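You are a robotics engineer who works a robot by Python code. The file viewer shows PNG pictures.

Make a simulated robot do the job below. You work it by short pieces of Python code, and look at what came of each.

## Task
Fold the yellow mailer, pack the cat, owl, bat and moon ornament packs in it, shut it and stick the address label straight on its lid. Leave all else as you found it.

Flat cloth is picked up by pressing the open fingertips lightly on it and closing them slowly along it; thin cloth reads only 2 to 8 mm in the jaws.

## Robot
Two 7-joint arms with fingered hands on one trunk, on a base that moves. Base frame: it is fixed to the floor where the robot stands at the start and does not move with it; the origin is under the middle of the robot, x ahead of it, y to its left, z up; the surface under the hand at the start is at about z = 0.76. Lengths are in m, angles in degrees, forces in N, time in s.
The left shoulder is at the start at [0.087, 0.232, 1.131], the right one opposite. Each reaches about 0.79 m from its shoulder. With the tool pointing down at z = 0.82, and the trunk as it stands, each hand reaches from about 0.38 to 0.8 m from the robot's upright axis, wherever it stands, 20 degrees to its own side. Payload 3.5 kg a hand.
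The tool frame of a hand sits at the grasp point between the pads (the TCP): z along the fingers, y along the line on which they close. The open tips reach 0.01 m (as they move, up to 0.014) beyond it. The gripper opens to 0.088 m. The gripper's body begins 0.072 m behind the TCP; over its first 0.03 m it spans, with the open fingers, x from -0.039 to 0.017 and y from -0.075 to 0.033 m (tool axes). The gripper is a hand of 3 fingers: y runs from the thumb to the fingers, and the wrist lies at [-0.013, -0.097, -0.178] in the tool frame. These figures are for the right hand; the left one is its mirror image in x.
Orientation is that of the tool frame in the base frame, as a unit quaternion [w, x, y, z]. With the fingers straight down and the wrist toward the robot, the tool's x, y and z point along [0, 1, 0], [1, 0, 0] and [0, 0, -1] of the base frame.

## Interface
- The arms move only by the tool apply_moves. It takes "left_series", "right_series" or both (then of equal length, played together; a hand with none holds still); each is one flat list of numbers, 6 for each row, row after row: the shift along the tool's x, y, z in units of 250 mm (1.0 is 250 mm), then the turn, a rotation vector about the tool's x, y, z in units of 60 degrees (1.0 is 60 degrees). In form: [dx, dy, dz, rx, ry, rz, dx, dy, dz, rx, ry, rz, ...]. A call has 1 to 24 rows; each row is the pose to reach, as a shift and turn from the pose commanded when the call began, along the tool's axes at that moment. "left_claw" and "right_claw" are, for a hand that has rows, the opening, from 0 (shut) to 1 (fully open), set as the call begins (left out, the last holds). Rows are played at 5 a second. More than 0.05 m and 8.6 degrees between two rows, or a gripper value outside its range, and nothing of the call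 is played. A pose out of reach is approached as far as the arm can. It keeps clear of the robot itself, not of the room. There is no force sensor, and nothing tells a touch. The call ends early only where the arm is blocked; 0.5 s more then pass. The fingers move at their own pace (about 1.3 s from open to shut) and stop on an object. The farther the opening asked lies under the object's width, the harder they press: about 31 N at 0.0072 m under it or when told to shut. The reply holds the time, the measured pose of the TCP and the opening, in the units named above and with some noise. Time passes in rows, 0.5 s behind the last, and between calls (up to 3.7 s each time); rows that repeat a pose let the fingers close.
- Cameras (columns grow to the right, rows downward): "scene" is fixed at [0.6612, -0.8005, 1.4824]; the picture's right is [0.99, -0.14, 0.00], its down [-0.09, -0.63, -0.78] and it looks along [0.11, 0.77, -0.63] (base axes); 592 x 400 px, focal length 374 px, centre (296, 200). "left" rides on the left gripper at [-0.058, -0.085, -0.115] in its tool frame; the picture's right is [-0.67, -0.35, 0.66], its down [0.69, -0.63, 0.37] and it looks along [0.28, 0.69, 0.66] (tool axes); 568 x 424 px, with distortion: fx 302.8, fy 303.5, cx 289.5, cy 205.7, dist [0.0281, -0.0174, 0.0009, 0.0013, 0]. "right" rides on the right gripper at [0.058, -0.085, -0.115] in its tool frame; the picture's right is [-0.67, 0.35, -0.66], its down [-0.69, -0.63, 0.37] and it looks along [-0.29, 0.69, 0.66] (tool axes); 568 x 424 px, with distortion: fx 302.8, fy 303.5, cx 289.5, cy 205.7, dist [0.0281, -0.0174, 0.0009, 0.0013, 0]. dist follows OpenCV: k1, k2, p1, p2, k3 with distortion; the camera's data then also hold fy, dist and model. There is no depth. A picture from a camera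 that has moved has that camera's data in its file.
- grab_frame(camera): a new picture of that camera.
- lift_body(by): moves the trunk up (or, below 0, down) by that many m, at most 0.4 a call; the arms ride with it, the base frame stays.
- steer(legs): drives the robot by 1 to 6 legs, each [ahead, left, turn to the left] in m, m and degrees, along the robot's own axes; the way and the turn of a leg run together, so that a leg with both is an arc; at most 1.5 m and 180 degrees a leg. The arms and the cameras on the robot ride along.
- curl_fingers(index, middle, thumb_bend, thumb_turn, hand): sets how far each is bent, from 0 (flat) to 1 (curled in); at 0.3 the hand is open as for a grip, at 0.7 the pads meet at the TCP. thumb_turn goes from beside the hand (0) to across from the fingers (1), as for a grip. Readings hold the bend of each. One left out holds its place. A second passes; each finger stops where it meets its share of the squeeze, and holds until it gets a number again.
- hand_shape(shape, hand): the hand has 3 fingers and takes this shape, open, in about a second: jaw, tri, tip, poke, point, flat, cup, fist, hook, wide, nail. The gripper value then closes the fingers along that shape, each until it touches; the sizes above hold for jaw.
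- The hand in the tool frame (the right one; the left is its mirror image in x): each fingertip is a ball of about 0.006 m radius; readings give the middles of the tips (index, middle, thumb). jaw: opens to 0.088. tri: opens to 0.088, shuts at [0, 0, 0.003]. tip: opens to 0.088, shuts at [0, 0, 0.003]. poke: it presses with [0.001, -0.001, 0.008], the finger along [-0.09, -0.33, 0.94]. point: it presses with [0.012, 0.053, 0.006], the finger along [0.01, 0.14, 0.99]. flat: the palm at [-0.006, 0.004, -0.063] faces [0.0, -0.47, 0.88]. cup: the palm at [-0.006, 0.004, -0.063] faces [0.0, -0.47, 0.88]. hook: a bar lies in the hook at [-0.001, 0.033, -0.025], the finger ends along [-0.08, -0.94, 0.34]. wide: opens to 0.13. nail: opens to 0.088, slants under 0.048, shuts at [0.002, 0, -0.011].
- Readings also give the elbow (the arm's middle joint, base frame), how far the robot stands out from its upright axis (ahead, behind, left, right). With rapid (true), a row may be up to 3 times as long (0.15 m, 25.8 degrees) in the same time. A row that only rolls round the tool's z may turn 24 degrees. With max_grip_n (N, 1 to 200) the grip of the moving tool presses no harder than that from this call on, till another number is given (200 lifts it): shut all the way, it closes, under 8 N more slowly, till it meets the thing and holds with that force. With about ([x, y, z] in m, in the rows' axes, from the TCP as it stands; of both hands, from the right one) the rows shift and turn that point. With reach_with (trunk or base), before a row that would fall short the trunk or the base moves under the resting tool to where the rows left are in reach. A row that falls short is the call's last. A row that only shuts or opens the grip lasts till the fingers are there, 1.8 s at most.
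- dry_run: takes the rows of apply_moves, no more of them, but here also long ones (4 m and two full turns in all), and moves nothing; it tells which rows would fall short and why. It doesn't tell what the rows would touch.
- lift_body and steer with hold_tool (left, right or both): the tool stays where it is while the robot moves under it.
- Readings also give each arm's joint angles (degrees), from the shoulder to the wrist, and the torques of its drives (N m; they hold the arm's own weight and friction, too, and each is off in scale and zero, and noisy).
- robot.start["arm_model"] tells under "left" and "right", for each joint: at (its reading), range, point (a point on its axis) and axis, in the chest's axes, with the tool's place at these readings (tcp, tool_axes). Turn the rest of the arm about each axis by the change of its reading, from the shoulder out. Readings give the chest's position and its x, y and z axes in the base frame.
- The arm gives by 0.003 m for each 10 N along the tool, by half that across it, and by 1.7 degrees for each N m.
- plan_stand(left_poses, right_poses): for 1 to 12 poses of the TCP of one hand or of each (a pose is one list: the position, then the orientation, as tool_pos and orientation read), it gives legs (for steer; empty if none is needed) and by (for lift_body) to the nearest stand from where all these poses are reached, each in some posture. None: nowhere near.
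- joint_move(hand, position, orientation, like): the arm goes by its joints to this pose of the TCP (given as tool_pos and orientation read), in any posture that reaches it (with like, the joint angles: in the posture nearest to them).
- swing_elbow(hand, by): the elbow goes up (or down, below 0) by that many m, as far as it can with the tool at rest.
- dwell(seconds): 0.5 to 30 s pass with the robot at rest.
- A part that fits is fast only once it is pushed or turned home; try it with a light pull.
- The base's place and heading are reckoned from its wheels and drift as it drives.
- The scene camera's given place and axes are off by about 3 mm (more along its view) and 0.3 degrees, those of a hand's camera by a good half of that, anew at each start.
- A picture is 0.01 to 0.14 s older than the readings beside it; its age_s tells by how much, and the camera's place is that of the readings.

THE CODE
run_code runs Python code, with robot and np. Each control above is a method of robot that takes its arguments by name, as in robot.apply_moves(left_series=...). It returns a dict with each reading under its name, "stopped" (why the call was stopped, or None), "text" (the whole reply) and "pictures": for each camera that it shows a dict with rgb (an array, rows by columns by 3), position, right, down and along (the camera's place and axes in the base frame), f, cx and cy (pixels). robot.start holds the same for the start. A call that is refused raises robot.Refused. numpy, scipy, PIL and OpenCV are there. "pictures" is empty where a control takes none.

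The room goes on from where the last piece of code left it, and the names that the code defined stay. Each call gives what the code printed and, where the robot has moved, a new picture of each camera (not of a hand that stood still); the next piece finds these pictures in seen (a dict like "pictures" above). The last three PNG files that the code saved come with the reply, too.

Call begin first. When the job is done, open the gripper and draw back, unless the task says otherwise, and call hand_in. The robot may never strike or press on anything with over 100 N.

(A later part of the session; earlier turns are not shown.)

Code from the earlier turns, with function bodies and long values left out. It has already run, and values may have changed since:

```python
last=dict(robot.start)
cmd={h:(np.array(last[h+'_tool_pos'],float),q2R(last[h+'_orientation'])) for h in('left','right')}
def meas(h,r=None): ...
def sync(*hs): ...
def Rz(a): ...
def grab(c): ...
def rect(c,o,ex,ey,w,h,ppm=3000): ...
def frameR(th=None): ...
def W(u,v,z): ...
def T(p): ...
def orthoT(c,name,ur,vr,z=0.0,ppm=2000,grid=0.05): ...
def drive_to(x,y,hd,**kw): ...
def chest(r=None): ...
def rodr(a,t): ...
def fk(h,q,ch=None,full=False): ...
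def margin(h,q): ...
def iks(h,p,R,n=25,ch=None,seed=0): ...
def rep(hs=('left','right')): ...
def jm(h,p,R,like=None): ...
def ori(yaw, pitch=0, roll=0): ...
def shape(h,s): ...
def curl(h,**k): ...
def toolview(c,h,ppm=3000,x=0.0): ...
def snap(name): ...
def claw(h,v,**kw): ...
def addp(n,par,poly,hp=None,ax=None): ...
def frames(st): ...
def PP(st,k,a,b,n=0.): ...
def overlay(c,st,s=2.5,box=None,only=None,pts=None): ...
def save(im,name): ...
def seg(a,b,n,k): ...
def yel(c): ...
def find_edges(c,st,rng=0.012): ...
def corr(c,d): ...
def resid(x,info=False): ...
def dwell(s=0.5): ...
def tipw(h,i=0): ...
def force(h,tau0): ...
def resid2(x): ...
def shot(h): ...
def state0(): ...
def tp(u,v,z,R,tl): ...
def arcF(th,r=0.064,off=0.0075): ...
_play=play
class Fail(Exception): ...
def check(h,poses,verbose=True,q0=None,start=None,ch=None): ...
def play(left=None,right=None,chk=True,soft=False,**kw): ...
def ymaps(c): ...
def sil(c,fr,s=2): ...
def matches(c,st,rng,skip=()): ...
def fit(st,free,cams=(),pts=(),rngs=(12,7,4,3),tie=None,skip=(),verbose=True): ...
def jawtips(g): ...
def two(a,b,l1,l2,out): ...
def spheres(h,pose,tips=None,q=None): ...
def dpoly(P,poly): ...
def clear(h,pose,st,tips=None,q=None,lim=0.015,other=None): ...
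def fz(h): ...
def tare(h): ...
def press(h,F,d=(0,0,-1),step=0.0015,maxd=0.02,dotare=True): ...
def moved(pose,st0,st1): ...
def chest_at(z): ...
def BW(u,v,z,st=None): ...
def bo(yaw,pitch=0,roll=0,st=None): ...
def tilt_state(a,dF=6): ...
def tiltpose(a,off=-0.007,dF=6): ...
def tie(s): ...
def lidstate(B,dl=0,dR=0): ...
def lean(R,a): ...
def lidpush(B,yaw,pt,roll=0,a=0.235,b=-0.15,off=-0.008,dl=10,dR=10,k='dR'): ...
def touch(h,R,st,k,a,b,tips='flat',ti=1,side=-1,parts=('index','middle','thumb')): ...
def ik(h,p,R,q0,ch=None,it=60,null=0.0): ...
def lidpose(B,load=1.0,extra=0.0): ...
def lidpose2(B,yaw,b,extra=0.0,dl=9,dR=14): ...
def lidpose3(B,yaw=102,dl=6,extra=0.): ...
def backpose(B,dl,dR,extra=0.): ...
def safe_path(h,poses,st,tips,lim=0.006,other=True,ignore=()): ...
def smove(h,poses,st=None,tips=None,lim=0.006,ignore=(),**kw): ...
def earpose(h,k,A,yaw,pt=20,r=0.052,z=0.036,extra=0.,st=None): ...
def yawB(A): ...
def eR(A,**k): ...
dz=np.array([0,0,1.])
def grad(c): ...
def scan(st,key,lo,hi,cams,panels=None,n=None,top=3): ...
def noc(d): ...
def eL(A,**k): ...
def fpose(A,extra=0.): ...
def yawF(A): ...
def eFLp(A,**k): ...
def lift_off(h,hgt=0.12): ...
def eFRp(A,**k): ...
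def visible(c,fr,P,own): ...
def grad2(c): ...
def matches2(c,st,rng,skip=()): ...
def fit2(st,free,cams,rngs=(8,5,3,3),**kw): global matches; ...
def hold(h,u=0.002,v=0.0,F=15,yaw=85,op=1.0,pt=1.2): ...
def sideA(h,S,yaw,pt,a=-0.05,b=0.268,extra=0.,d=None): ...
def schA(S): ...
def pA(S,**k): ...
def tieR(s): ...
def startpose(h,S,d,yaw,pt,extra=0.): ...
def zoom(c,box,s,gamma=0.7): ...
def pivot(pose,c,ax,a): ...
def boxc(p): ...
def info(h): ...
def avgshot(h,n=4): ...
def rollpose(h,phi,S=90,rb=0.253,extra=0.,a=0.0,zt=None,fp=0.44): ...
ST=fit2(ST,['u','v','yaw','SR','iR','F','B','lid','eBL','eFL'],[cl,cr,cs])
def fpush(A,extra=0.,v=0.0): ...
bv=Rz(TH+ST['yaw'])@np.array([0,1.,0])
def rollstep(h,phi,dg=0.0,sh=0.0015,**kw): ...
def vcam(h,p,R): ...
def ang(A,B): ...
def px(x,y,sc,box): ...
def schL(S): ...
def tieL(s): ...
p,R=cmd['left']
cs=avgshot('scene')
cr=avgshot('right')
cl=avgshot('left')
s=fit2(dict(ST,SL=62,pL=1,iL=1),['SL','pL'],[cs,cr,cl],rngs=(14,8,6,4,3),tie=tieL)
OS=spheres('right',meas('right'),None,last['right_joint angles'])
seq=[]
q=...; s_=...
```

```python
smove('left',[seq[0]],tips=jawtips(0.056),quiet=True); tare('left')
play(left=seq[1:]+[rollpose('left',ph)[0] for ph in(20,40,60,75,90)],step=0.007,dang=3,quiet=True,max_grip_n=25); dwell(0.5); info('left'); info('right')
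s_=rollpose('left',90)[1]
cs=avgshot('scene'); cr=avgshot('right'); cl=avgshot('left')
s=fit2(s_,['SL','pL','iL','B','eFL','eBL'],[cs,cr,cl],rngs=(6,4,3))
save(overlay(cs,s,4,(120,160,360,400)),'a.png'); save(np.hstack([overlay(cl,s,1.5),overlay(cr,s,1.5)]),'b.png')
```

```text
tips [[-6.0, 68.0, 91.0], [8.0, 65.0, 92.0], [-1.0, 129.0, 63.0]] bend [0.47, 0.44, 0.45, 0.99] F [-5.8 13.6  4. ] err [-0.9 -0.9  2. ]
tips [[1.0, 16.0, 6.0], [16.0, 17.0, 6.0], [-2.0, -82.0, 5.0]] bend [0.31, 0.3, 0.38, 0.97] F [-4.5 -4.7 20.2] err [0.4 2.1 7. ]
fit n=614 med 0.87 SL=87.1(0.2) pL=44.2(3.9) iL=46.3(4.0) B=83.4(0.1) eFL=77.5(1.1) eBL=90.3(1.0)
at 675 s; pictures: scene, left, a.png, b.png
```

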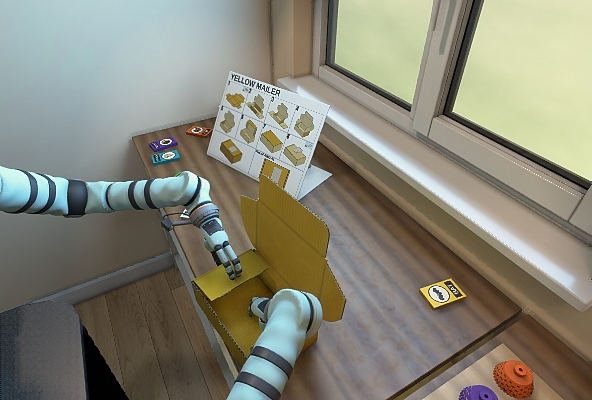

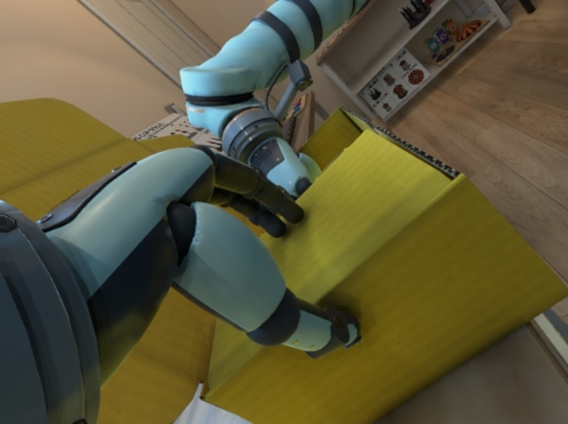

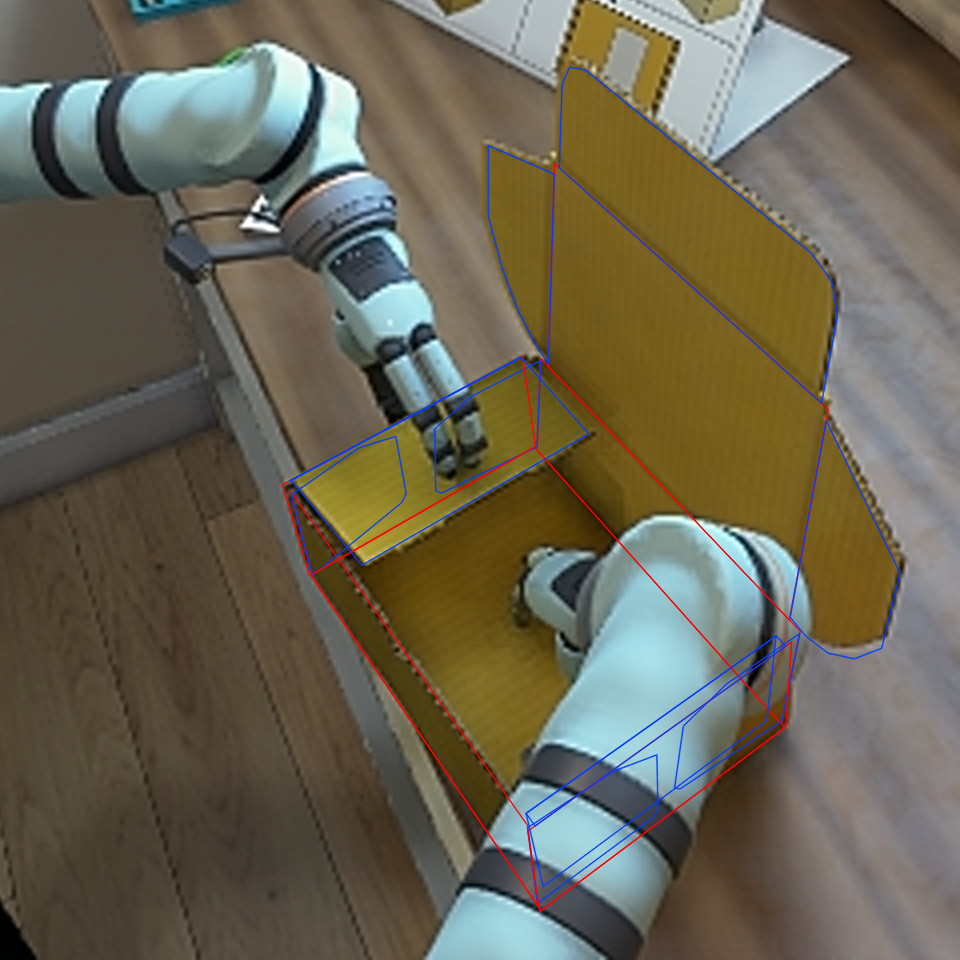

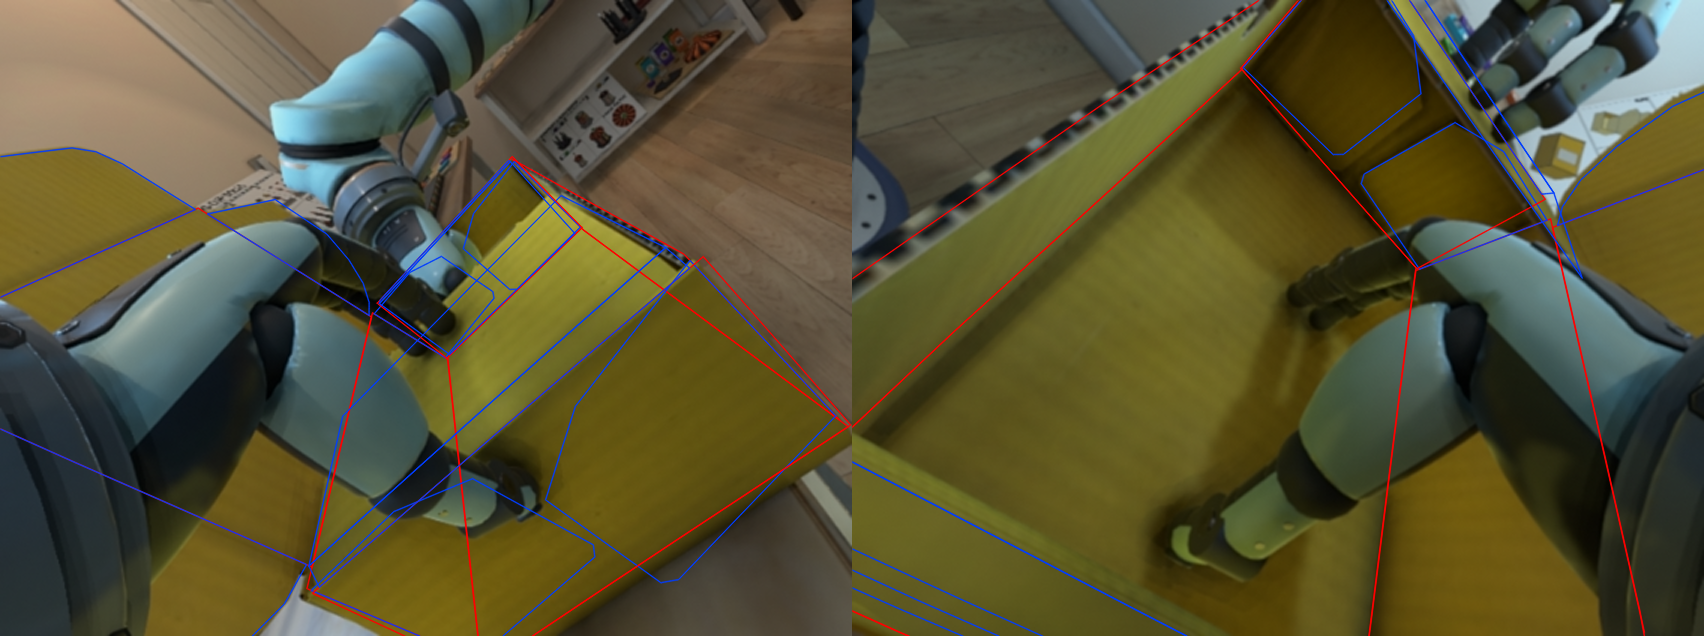

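```python
tare('left')
for ph in(104,118,128,138,148,158):
    e=rollstep('left',ph)
    if e>0.006: break
cr=avgshot('right'); cl=avgshot('left'); s_=rollpose('left',ph)[1]
save(np.hstack([overlay(cl,s_,1.5),overlay(cr,s_,1.5)]),'b.png')
```

```text
104 want 0.054 gap 0.054 tips [[-6.0, 67.0, 78.0], [9.0, 66.0, 78.0], [-1.0, 129.0, 55.0]] bend [0.47, 0.45, 0.45, 0.99] F [-0.3  0.1  1.5] err [-0.7 -1.5  1. ]
118 want 0.050 gap 0.0497 tips [[-7.0, 68.0, 66.0], [8.0, 68.0, 67.0], [-1.0, 129.0, 51.0]] bend [0.48, 0.47, 0.48, 1.0] F [-1.  -0.5  1.6] err [-0.6 -1.6  1.1]
128 want 0.046 gap 0.0467 tips [[-6.0, 72.0, 59.0], [7.0, 72.0, 61.0], [0.0, 131.0, 49.0]] bend [0.5, 0.49, 0.49, 1.0] F [-1.5 -0.4  1.4] err [-1.  -0.4  2.5]
138 want 0.041 gap 0.0386 tips [[-5.0, 79.0, 51.0], [9.0, 78.0, 51.0], [0.0, 128.0, 44.0]] bend [0.55, 0.54, 0.51, 1.0] F [-2.9  2.   1.1] err [-0.6 -1.4  1.2]
148 want 0.034 gap 0.0349 tips [[-6.0, 83.0, 45.0], [8.0, 85.0, 45.0], [-0.0, 131.0, 42.0]] bend [0.56, 0.55, 0.55, 1.0] F [-2.2  0.9  1.7] err [-0.9  0.3  1.7]
158 want 0.028 gap 0.0263 tips [[-4.0, 89.0, 38.0], [10.0, 88.0, 39.0], [1.0, 128.0, 39.0]] bend [0.59, 0.59, 0.59, 1.0] F [-3.6  1.5  1.7] err [ 0.8 -1.8  0.8]
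at 688 s; pictures: scene, left, b.png
```

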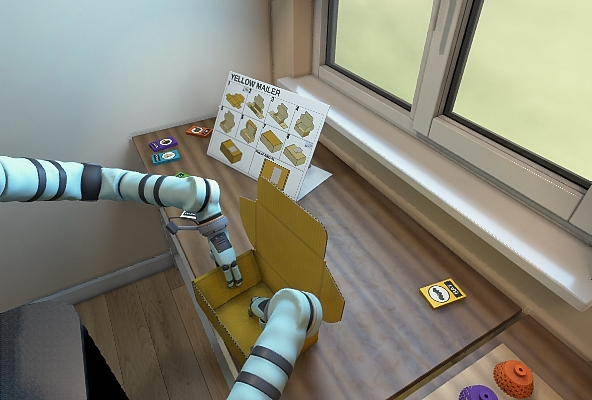

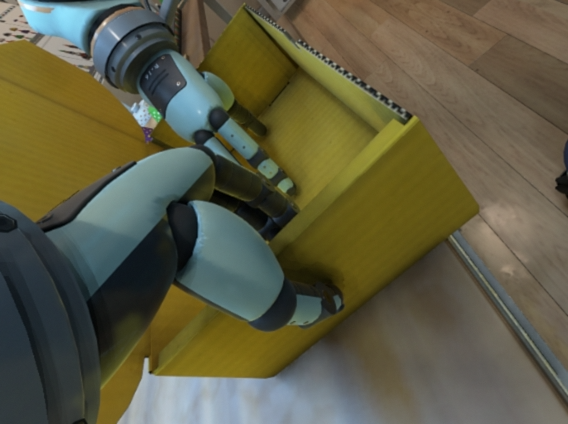

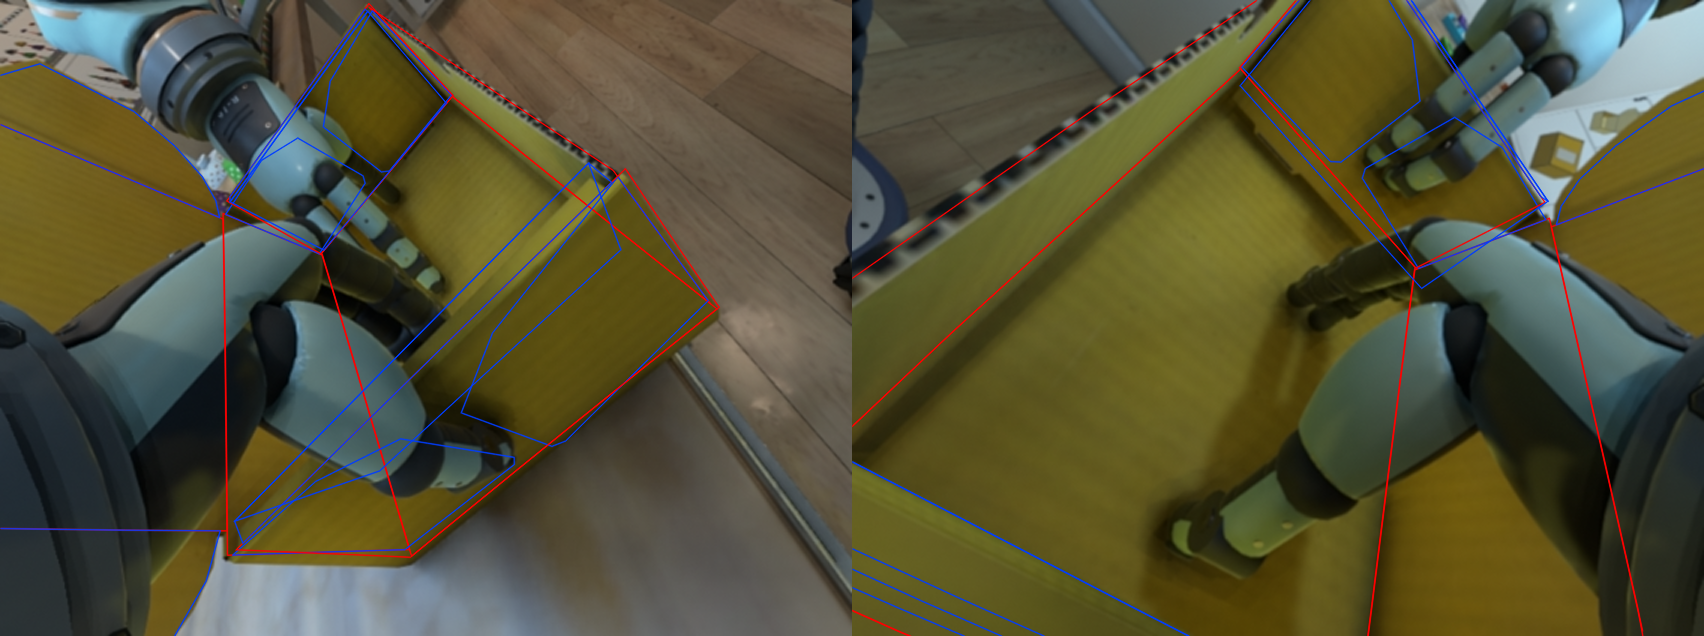

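```python
for ph in(168,180): rollstep('left',ph)
play(left=[(BW(0.0,0.1165,0.018),bo(-90,-2))],step=0.004,dang=2,quiet=True)
play(left=[cmd['left']]*3,lc=0.0,quiet=True,max_grip_n=15); dwell(1.0); print(last['left_finger_gap']); info('left')
cr=avgshot('right'); save(zoom(cr,(240,10,440,190),6),'a.png')
```

```text
168 want 0.020 gap 0.0231 tips [[-7.0, 96.0, 34.0], [8.0, 95.0, 35.0], [-1.0, 129.0, 37.0]] bend [0.62, 0.62, 0.6, 1.0] F [-2.6  0.9  0.7] err [-1.1 -1.6  1.5]
180 want 0.011 gap 0.018 tips [[-8.0, 100.0, 33.0], [9.0, 98.0, 33.0], [-1.0, 128.0, 36.0]] bend [0.64, 0.63, 0.61, 1.0] F [-0.  -4.9  7. ] err [-0.  -4.4  3.5]
STOPPED/SHORT: None
  left T [-0.0768  0.0808  0.0336] err mm [ 2.4 -5.7 15.6] ang 0.6 gap 0.0189 J [44, 42, -41, 97, 96, -77, -14]
Traceback (most recent call last):
  File "code126", line 2, in <module>
    play(left=[(BW(0.0,0.1165,0.018),bo(-90,-2))],step=0.004,dang=2,quiet=True)
    ~~~~^^^^^^^^^^^^^^^^^^^^^^^^^^^^^^^^^^^^^^^^^^^^^^^^^^^^^^^^^^^^^^^^^^^^^^^
  File "code24", line 22, in play
    if not ok and not soft: raise Fail('move')
                            ^^^^^^^^^^^^^^^^^^
Fail: move
at 694 s; pictures: scene, left
```

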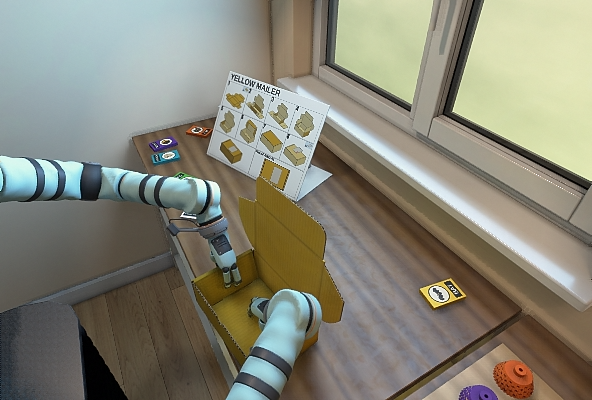

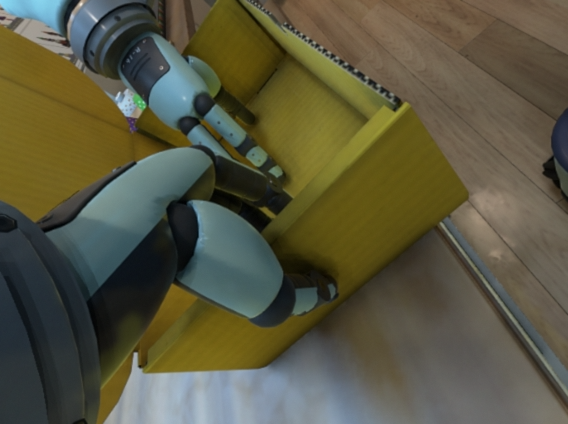

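```python
print(boxc(cmd['left'][0]),boxc(meas('left')[0])); info('left'); info('right')
cr=avgshot('right'); save(zoom(cr,(240,0,480,190),6),'a.png')
play(left=[(BW(0.0,0.1135,0.034),bo(-90,-3))],step=0.004,dang=2,quiet=True); dwell(0.5); info('left'); print(last['left_finger_gap'])
cr2=avgshot('right'); save(zoom(cr2,(240,0,480,190),6),'b.png')
cl=avgshot('left'); save(np.hstack([zoom(cl,(330,60,450,180),6),zoom(cl,(110,290,230,410),6)]),'c.png')
```

```text
[0.00128838 0.11044029 0.0336    ] [0.00128838 0.11044029 0.0336    ]
tips [[-7.0, 99.0, 31.0], [10.0, 96.0, 32.0], [1.0, 126.0, 32.0]] bend [0.65, 0.65, 0.6, 1.0] F [ 0.7 -5.  34.4] err [0. 0. 0.]
tips [[1.0, 15.0, 6.0], [17.0, 15.0, 6.0], [-2.0, -82.0, 7.0]] bend [0.31, 0.3, 0.38, 0.98] F [-0.8 -4.3 18.5] err [0.1 0.6 7.3]
tips [[-7.0, 99.0, 31.0], [10.0, 97.0, 32.0], [1.0, 126.0, 32.0]] bend [0.65, 0.65, 0.6, 1.0] F [  3.4 -10.6  33.8] err [ 1.1 -2.7 -0.4]
0.019
at 700 s; pictures: scene, a.png, b.png, c.png
```

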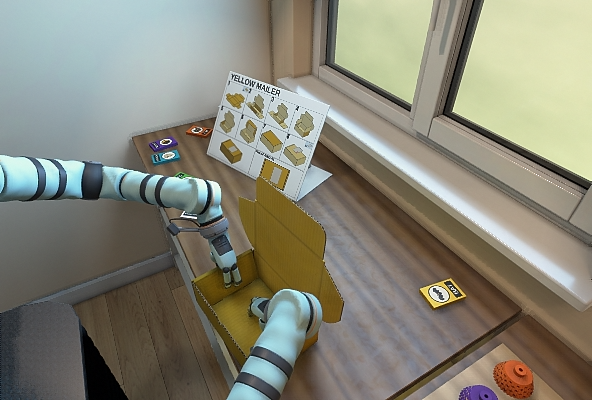

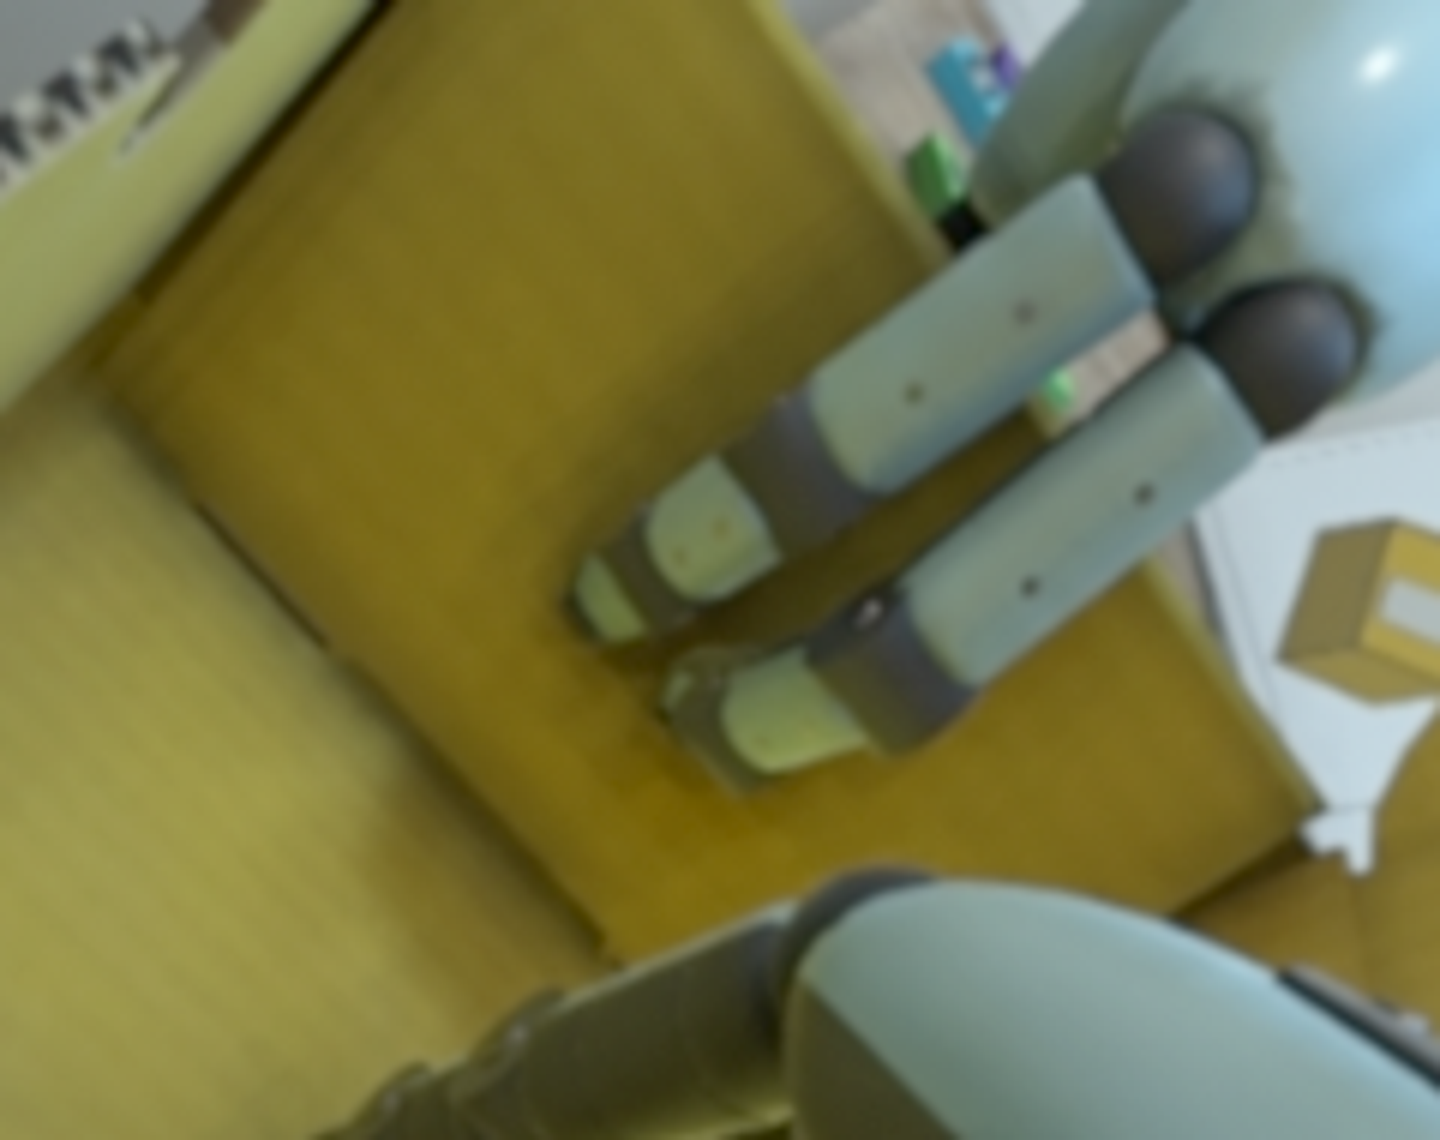

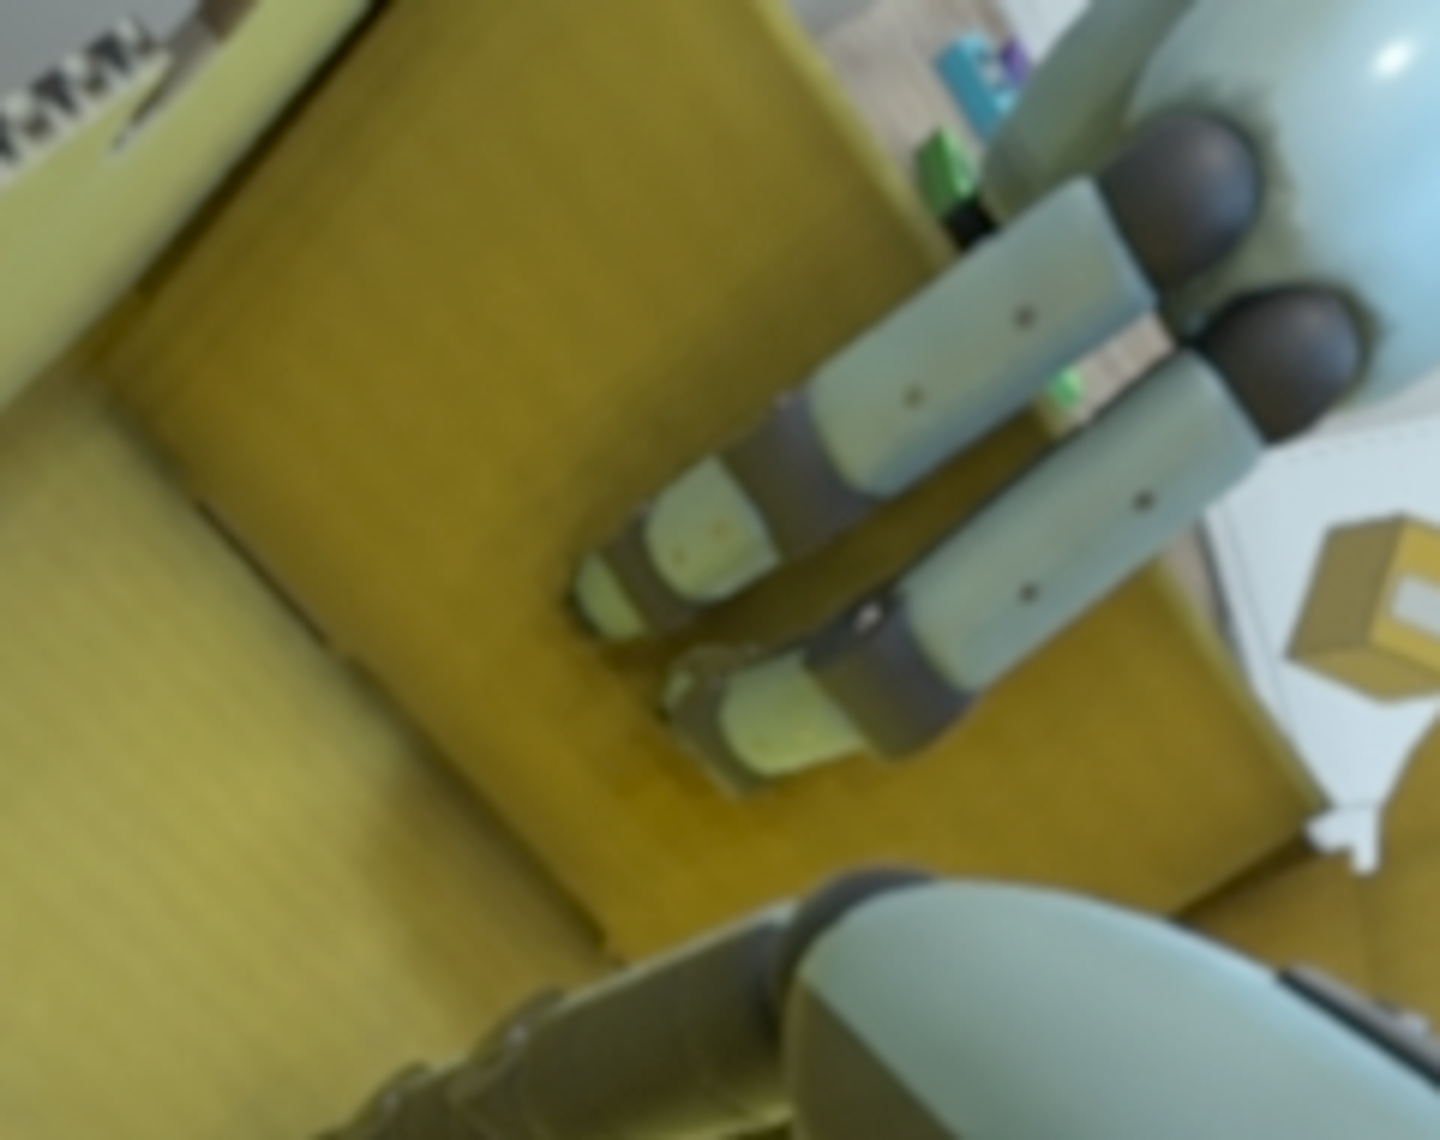

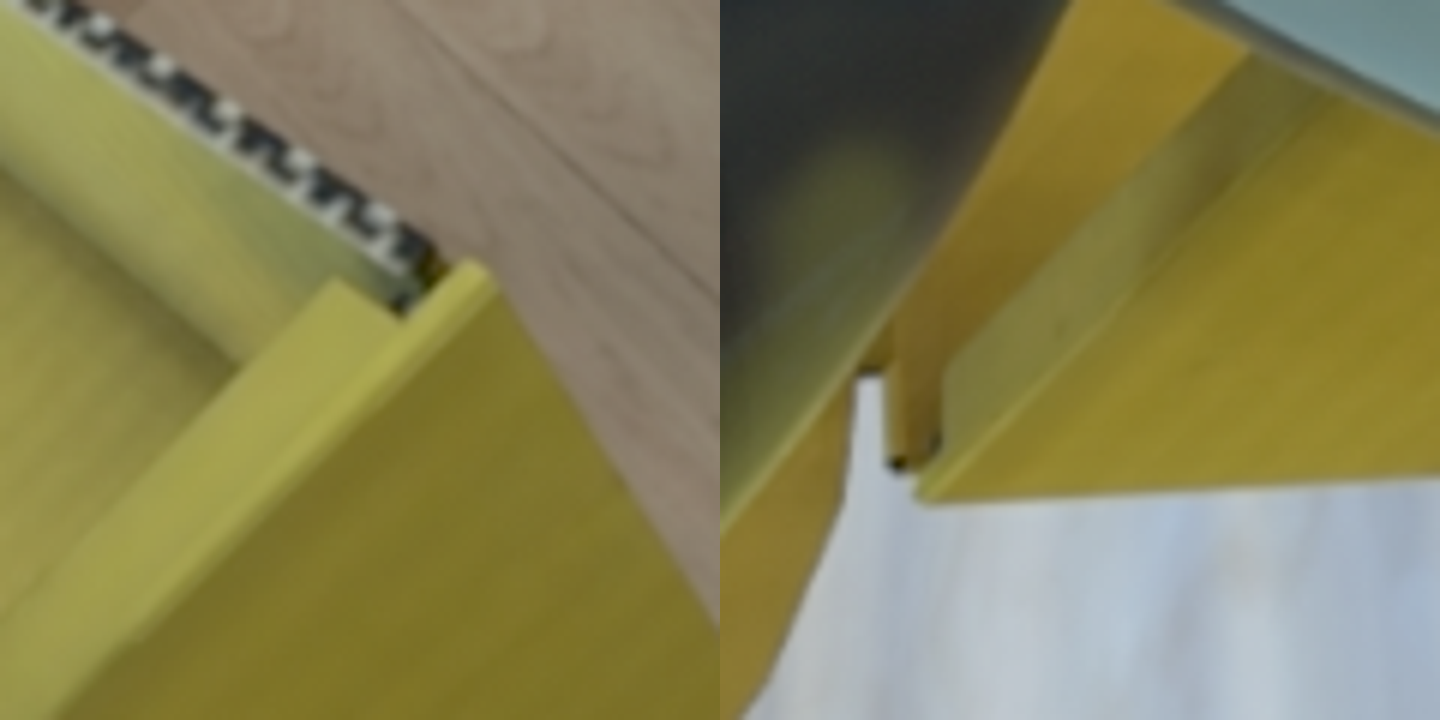

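```python
p,R=cmd['left']
_play([(p+0.012*dz-0.004*bv,R)],None,step=0.004,quiet=True); dwell(0.5); info('left'); print(boxc(meas('left')[0]),last['left_finger_gap'])
```

```text
tips [[-6.0, 100.0, 33.0], [9.0, 99.0, 32.0], [1.0, 126.0, 33.0]] bend [0.66, 0.65, 0.61, 1.0] F [ 1.5 -1.8  7.9] err [ -0.7   2.5 -11.1]
[-0.00067016  0.1120447   0.0349    ] 0.0164
at 704 s; pictures: scene
```

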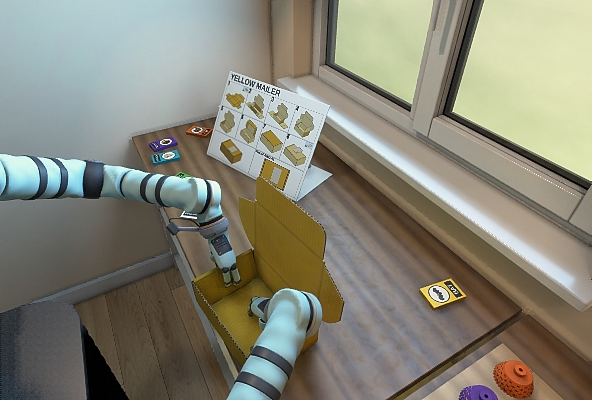

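```python
p,R=cmd['left']
_play([(p+0.002*dz,R)]*3,None,step=0.004,lc=0.027/0.088,quiet=True,tol=0.03); dwell(0.8); sync('left'); info('left'); print(boxc(meas('left')[0]),last['left_finger_gap'])
play(left=[(BW(0.0,0.1125,0.017),bo(-90,-1))],step=0.004,dang=2,quiet=True,lc=0.027/0.088); dwell(0.3); info('left'); print(boxc(meas('left')[0]),last['left_finger_gap'])
cr=avgshot('right'); save(zoom(cr,(240,0,480,190),6),'a.png')
```

```text
tips [[-8.0, 97.0, 29.0], [8.0, 97.0, 30.0], [-1.0, 133.0, 33.0]] bend [0.6, 0.61, 0.55, 1.0] F [-3.2 -3.7 -2.1] err [0. 0. 0.]
[-0.00211031  0.11334699  0.0337    ] 0.0283
Traceback (most recent call last):
  File "code129", line 3, in <module>
    play(left=[(BW(0.0,0.1125,0.017),bo(-90,-1))],step=0.004,dang=2,quiet=True,lc=0.027/0.088); dwell(0.3); info('left'); print(boxc(meas('left')[0]),last['left_finger_gap'])
                                                                                                ~~~~~^^^^^
  File "code21", line 2, in dwell
    def dwell(s=0.5): return upd(robot.dwell(seconds=s))
                                 ~~~~~~~~~~~^^^^^^^^^^^
Refused: 0.3 is not a number from 0.5 to 30
at 710 s; pictures: scene, left
```

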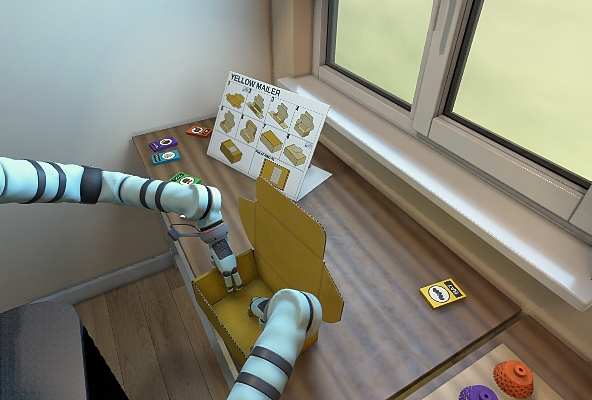

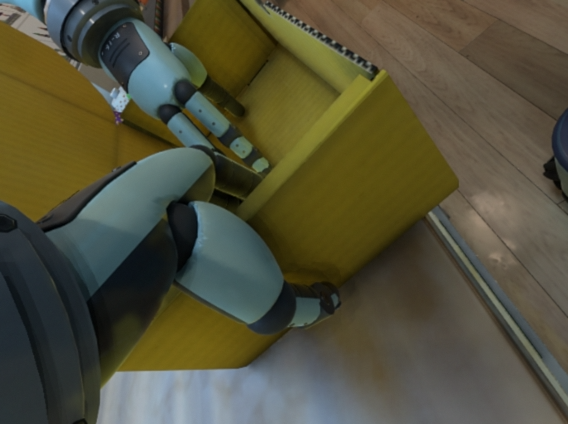

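```python
info('left'); print(boxc(meas('left')[0]),last['left_finger_gap'])
p,R=cmd['left']
play(left=[(p+0.001*bv,R),(p+0.002*bv+0.001*dz,R),(p+0.003*bv+0.002*dz,R)],lc=0.0,quiet=True,max_grip_n=30); dwell(1.0); print(last['left_finger_gap']); info('left')
cr=avgshot('right'); save(zoom(cr,(240,0,480,190),6),'a.png')
```

```text
tips [[-6.0, 92.0, 15.0], [10.0, 93.0, 16.0], [-0.0, 131.0, 17.0]] bend [0.6, 0.6, 0.55, 1.0] F [-3.3 -5.9  3.7] err [-0.8 -1.5  1.7]
[-0.00082809  0.11097931  0.0187    ] 0.0288
0.013
tips [[-4.0, 111.0, 16.0], [10.0, 109.0, 15.0], [-1.0, 126.0, 17.0]] bend [0.69, 0.68, 0.67, 1.0] F [-2.1  2.  -4.8] err [ 0.5  4.8 -2.9]
at 715 s; pictures: scene, left, a.png
```

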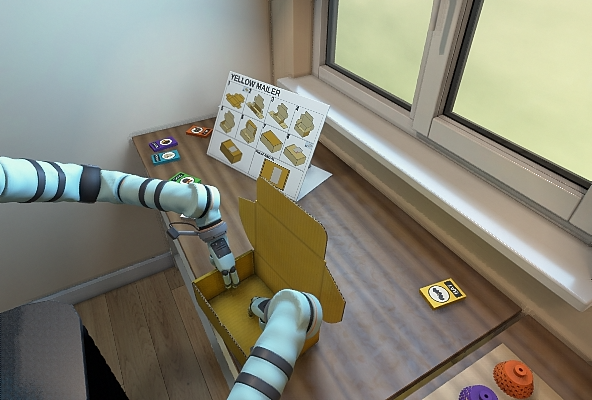

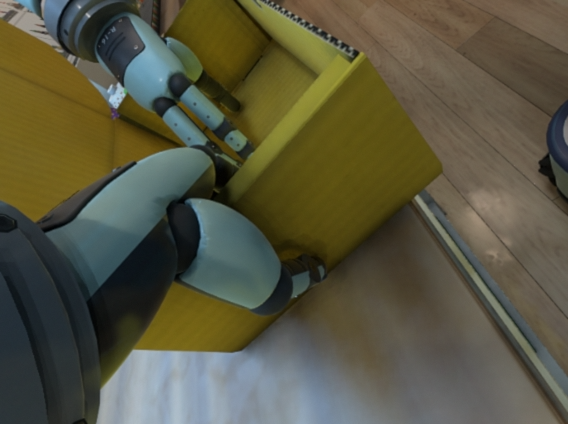

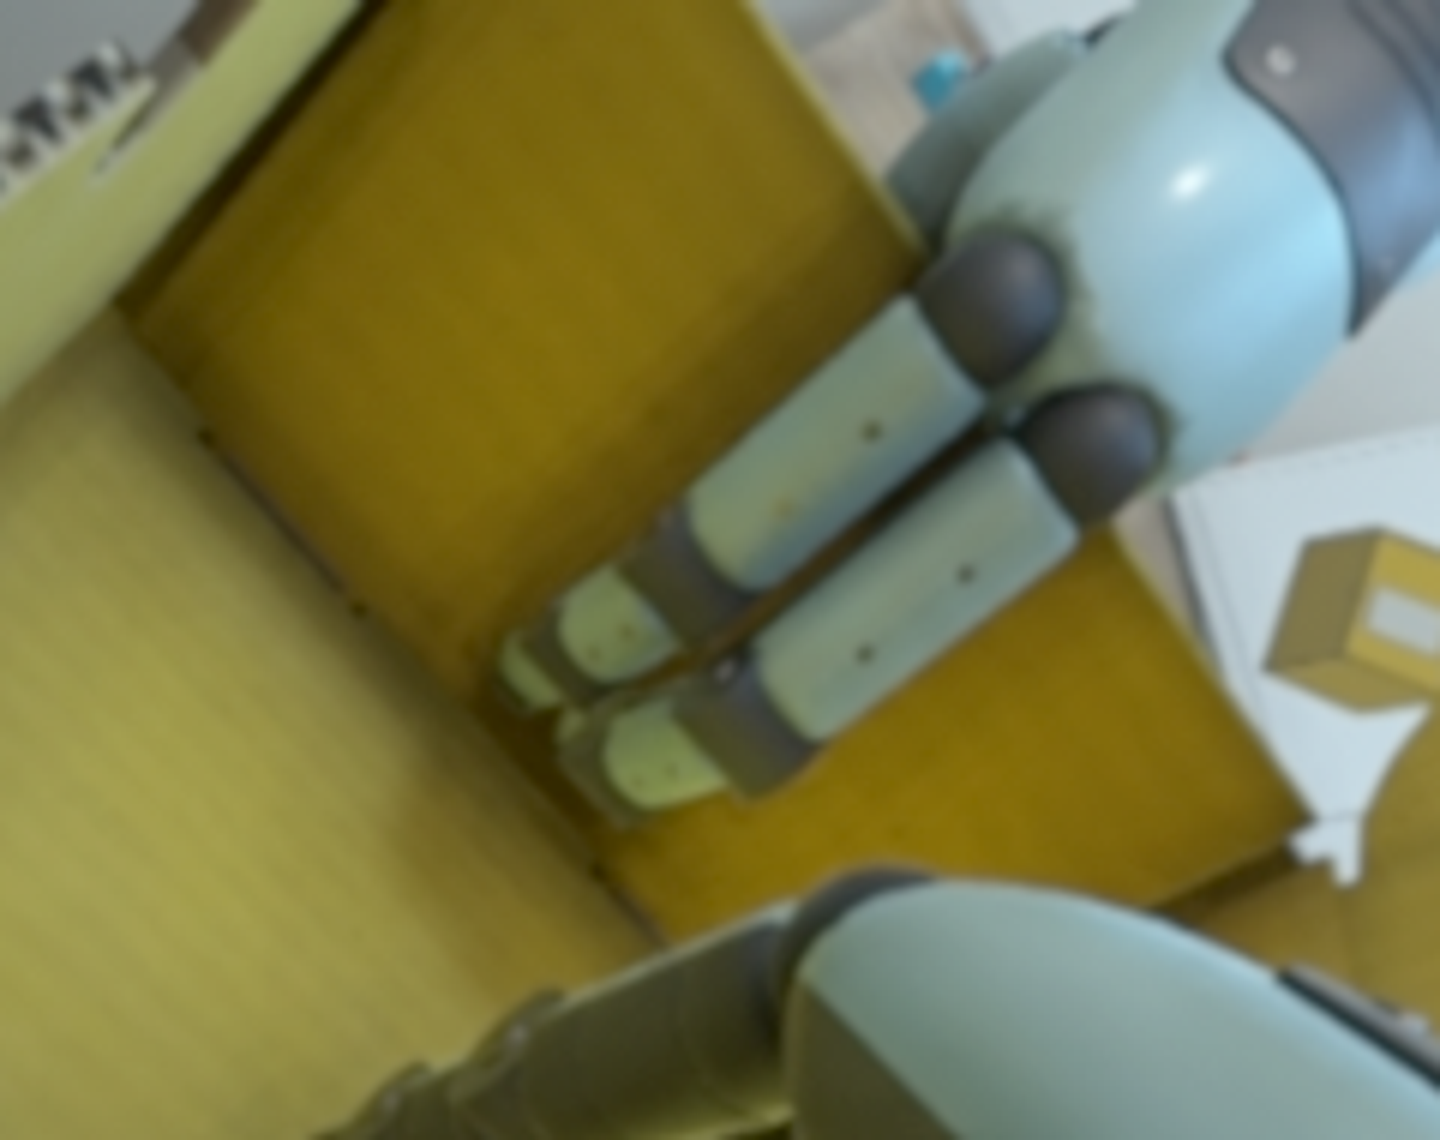

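```python
p,R=cmd['left']
_play([(p-0.009*dz+0.002*bv,R)],None,step=0.003,quiet=True,tol=0.03); dwell(0.5); info('left')
ims=[zoom(avgshot('right',3),(250,40,370,170),6)]
_play([(p-0.006*dz+0.002*bv,R)]*2,None,step=0.003,lc=0.012/0.088,quiet=True,tol=0.03)
_play([(p-0.002*dz+0.002*bv,R)]*2,None,step=0.003,lc=0.02/0.088,quiet=True,tol=0.03)
_play([(p+0.002*bv,R)]*2,None,step=0.003,lc=0.04/0.088,quiet=True,tol=0.03); dwell(0.8); info('left')
ims.append(zoom(avgshot('right',3),(250,40,370,170),6)); save(np.hstack(ims),'a.png')
```

```text
tips [[-0.0, 110.0, 13.0], [11.0, 109.0, 13.0], [1.0, 124.0, 14.0]] bend [0.69, 0.68, 0.66, 1.0] F [-6.9  2.2 14.4] err [0.5 2.2 4. ]
tips [[-6.0, 92.0, 15.0], [8.0, 93.0, 15.0], [-2.0, 145.0, 17.0]] bend [0.52, 0.52, 0.5, 1.0] F [-2.2 -2.4 -3. ] err [-1.2  0.6 -0.5]
at 724 s; pictures: scene, left, a.png
```

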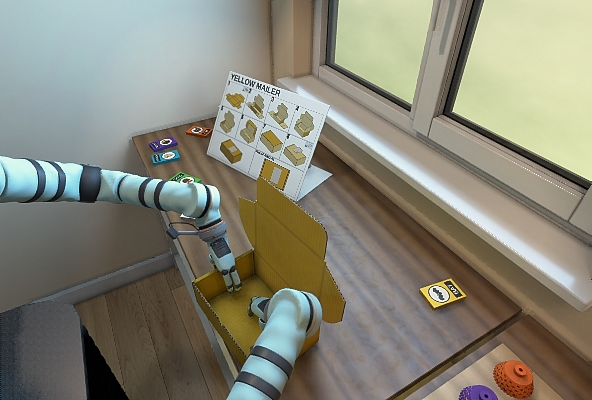

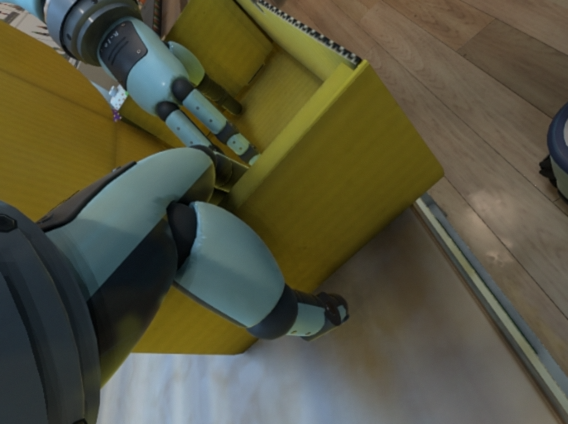

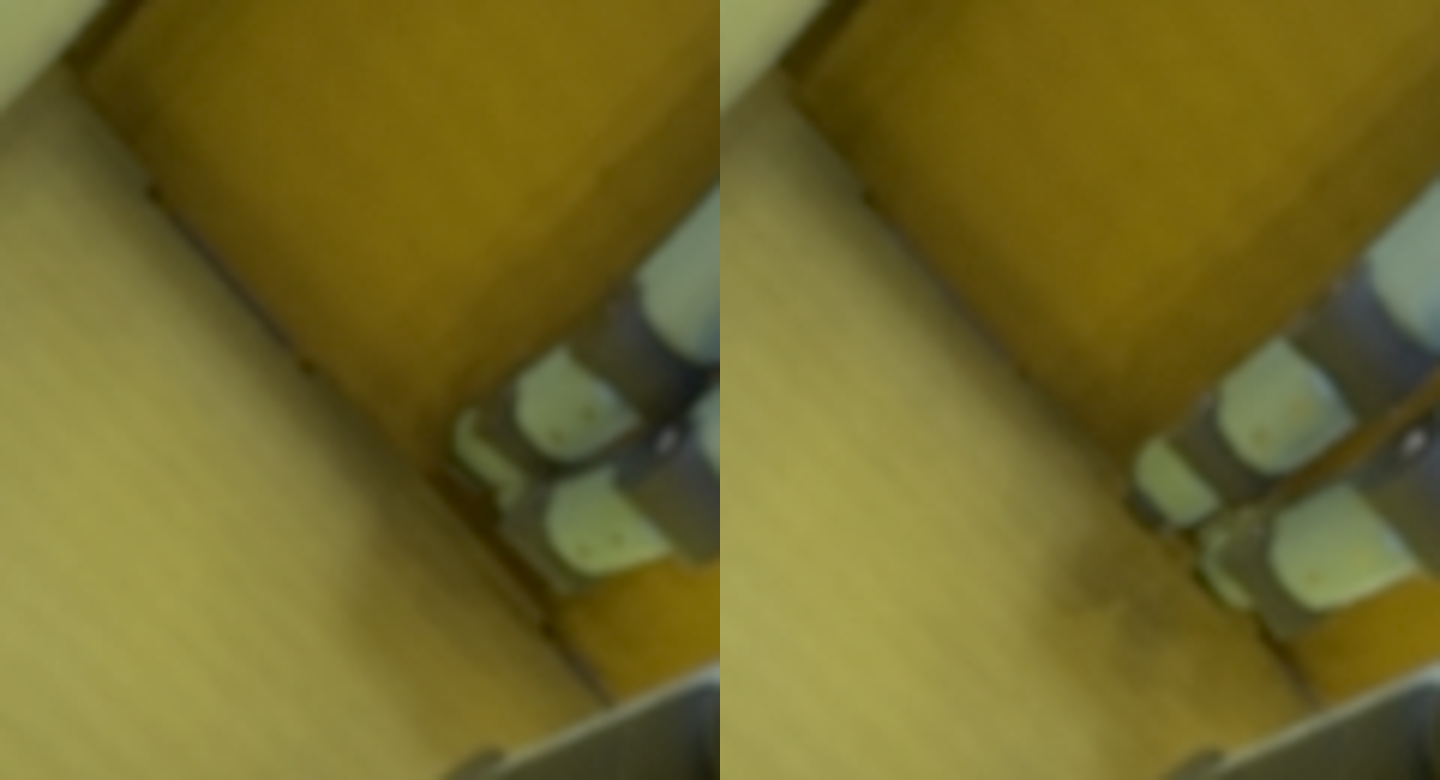

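```python
ST.update(SL=90,pL=90,iL=90,eFL=90,eBL=90,F=90.5)
p,R=cmd['left']; play(left=[(p+0.025*dz,R)],step=0.008,quiet=True)
lift_off('right',0.11)
play(right=[cmd['right']]*2,rc=0.04/0.088,quiet=True)
cl=avgshot('left'); cr=avgshot('right'); cs=avgshot('scene')
s=fit2(ST,['u','v','yaw','B','lid','dR','dL'],[cl,cr,cs],rngs=(6,4,3))
ST.update({k:s[k] for k in('u','v','yaw','lid','dR','dL','B')})
save(np.hstack([overlay(cl,ST,1.5),overlay(cr,ST,1.5)]),'b.png'); save(zoom(cl,(190,0,330,110),8),'a.png')
print(boxc(meas('left')[0]),boxc(meas('right')[0]))
```

```text
fit n=735 med 0.64 u=-56.0(0.1) v=-26.7(0.2) yaw=10.8(0.1) B=85.4(0.3) lid=0.4(0.5) dR=7.8(0.7) dL=0.7(0.5)
[-0.00092385  0.11708955  0.0422    ] [-0.00062138 -0.03333371  0.1085    ]
at 732 s; pictures: scene, right, left, b.png, a.png
```

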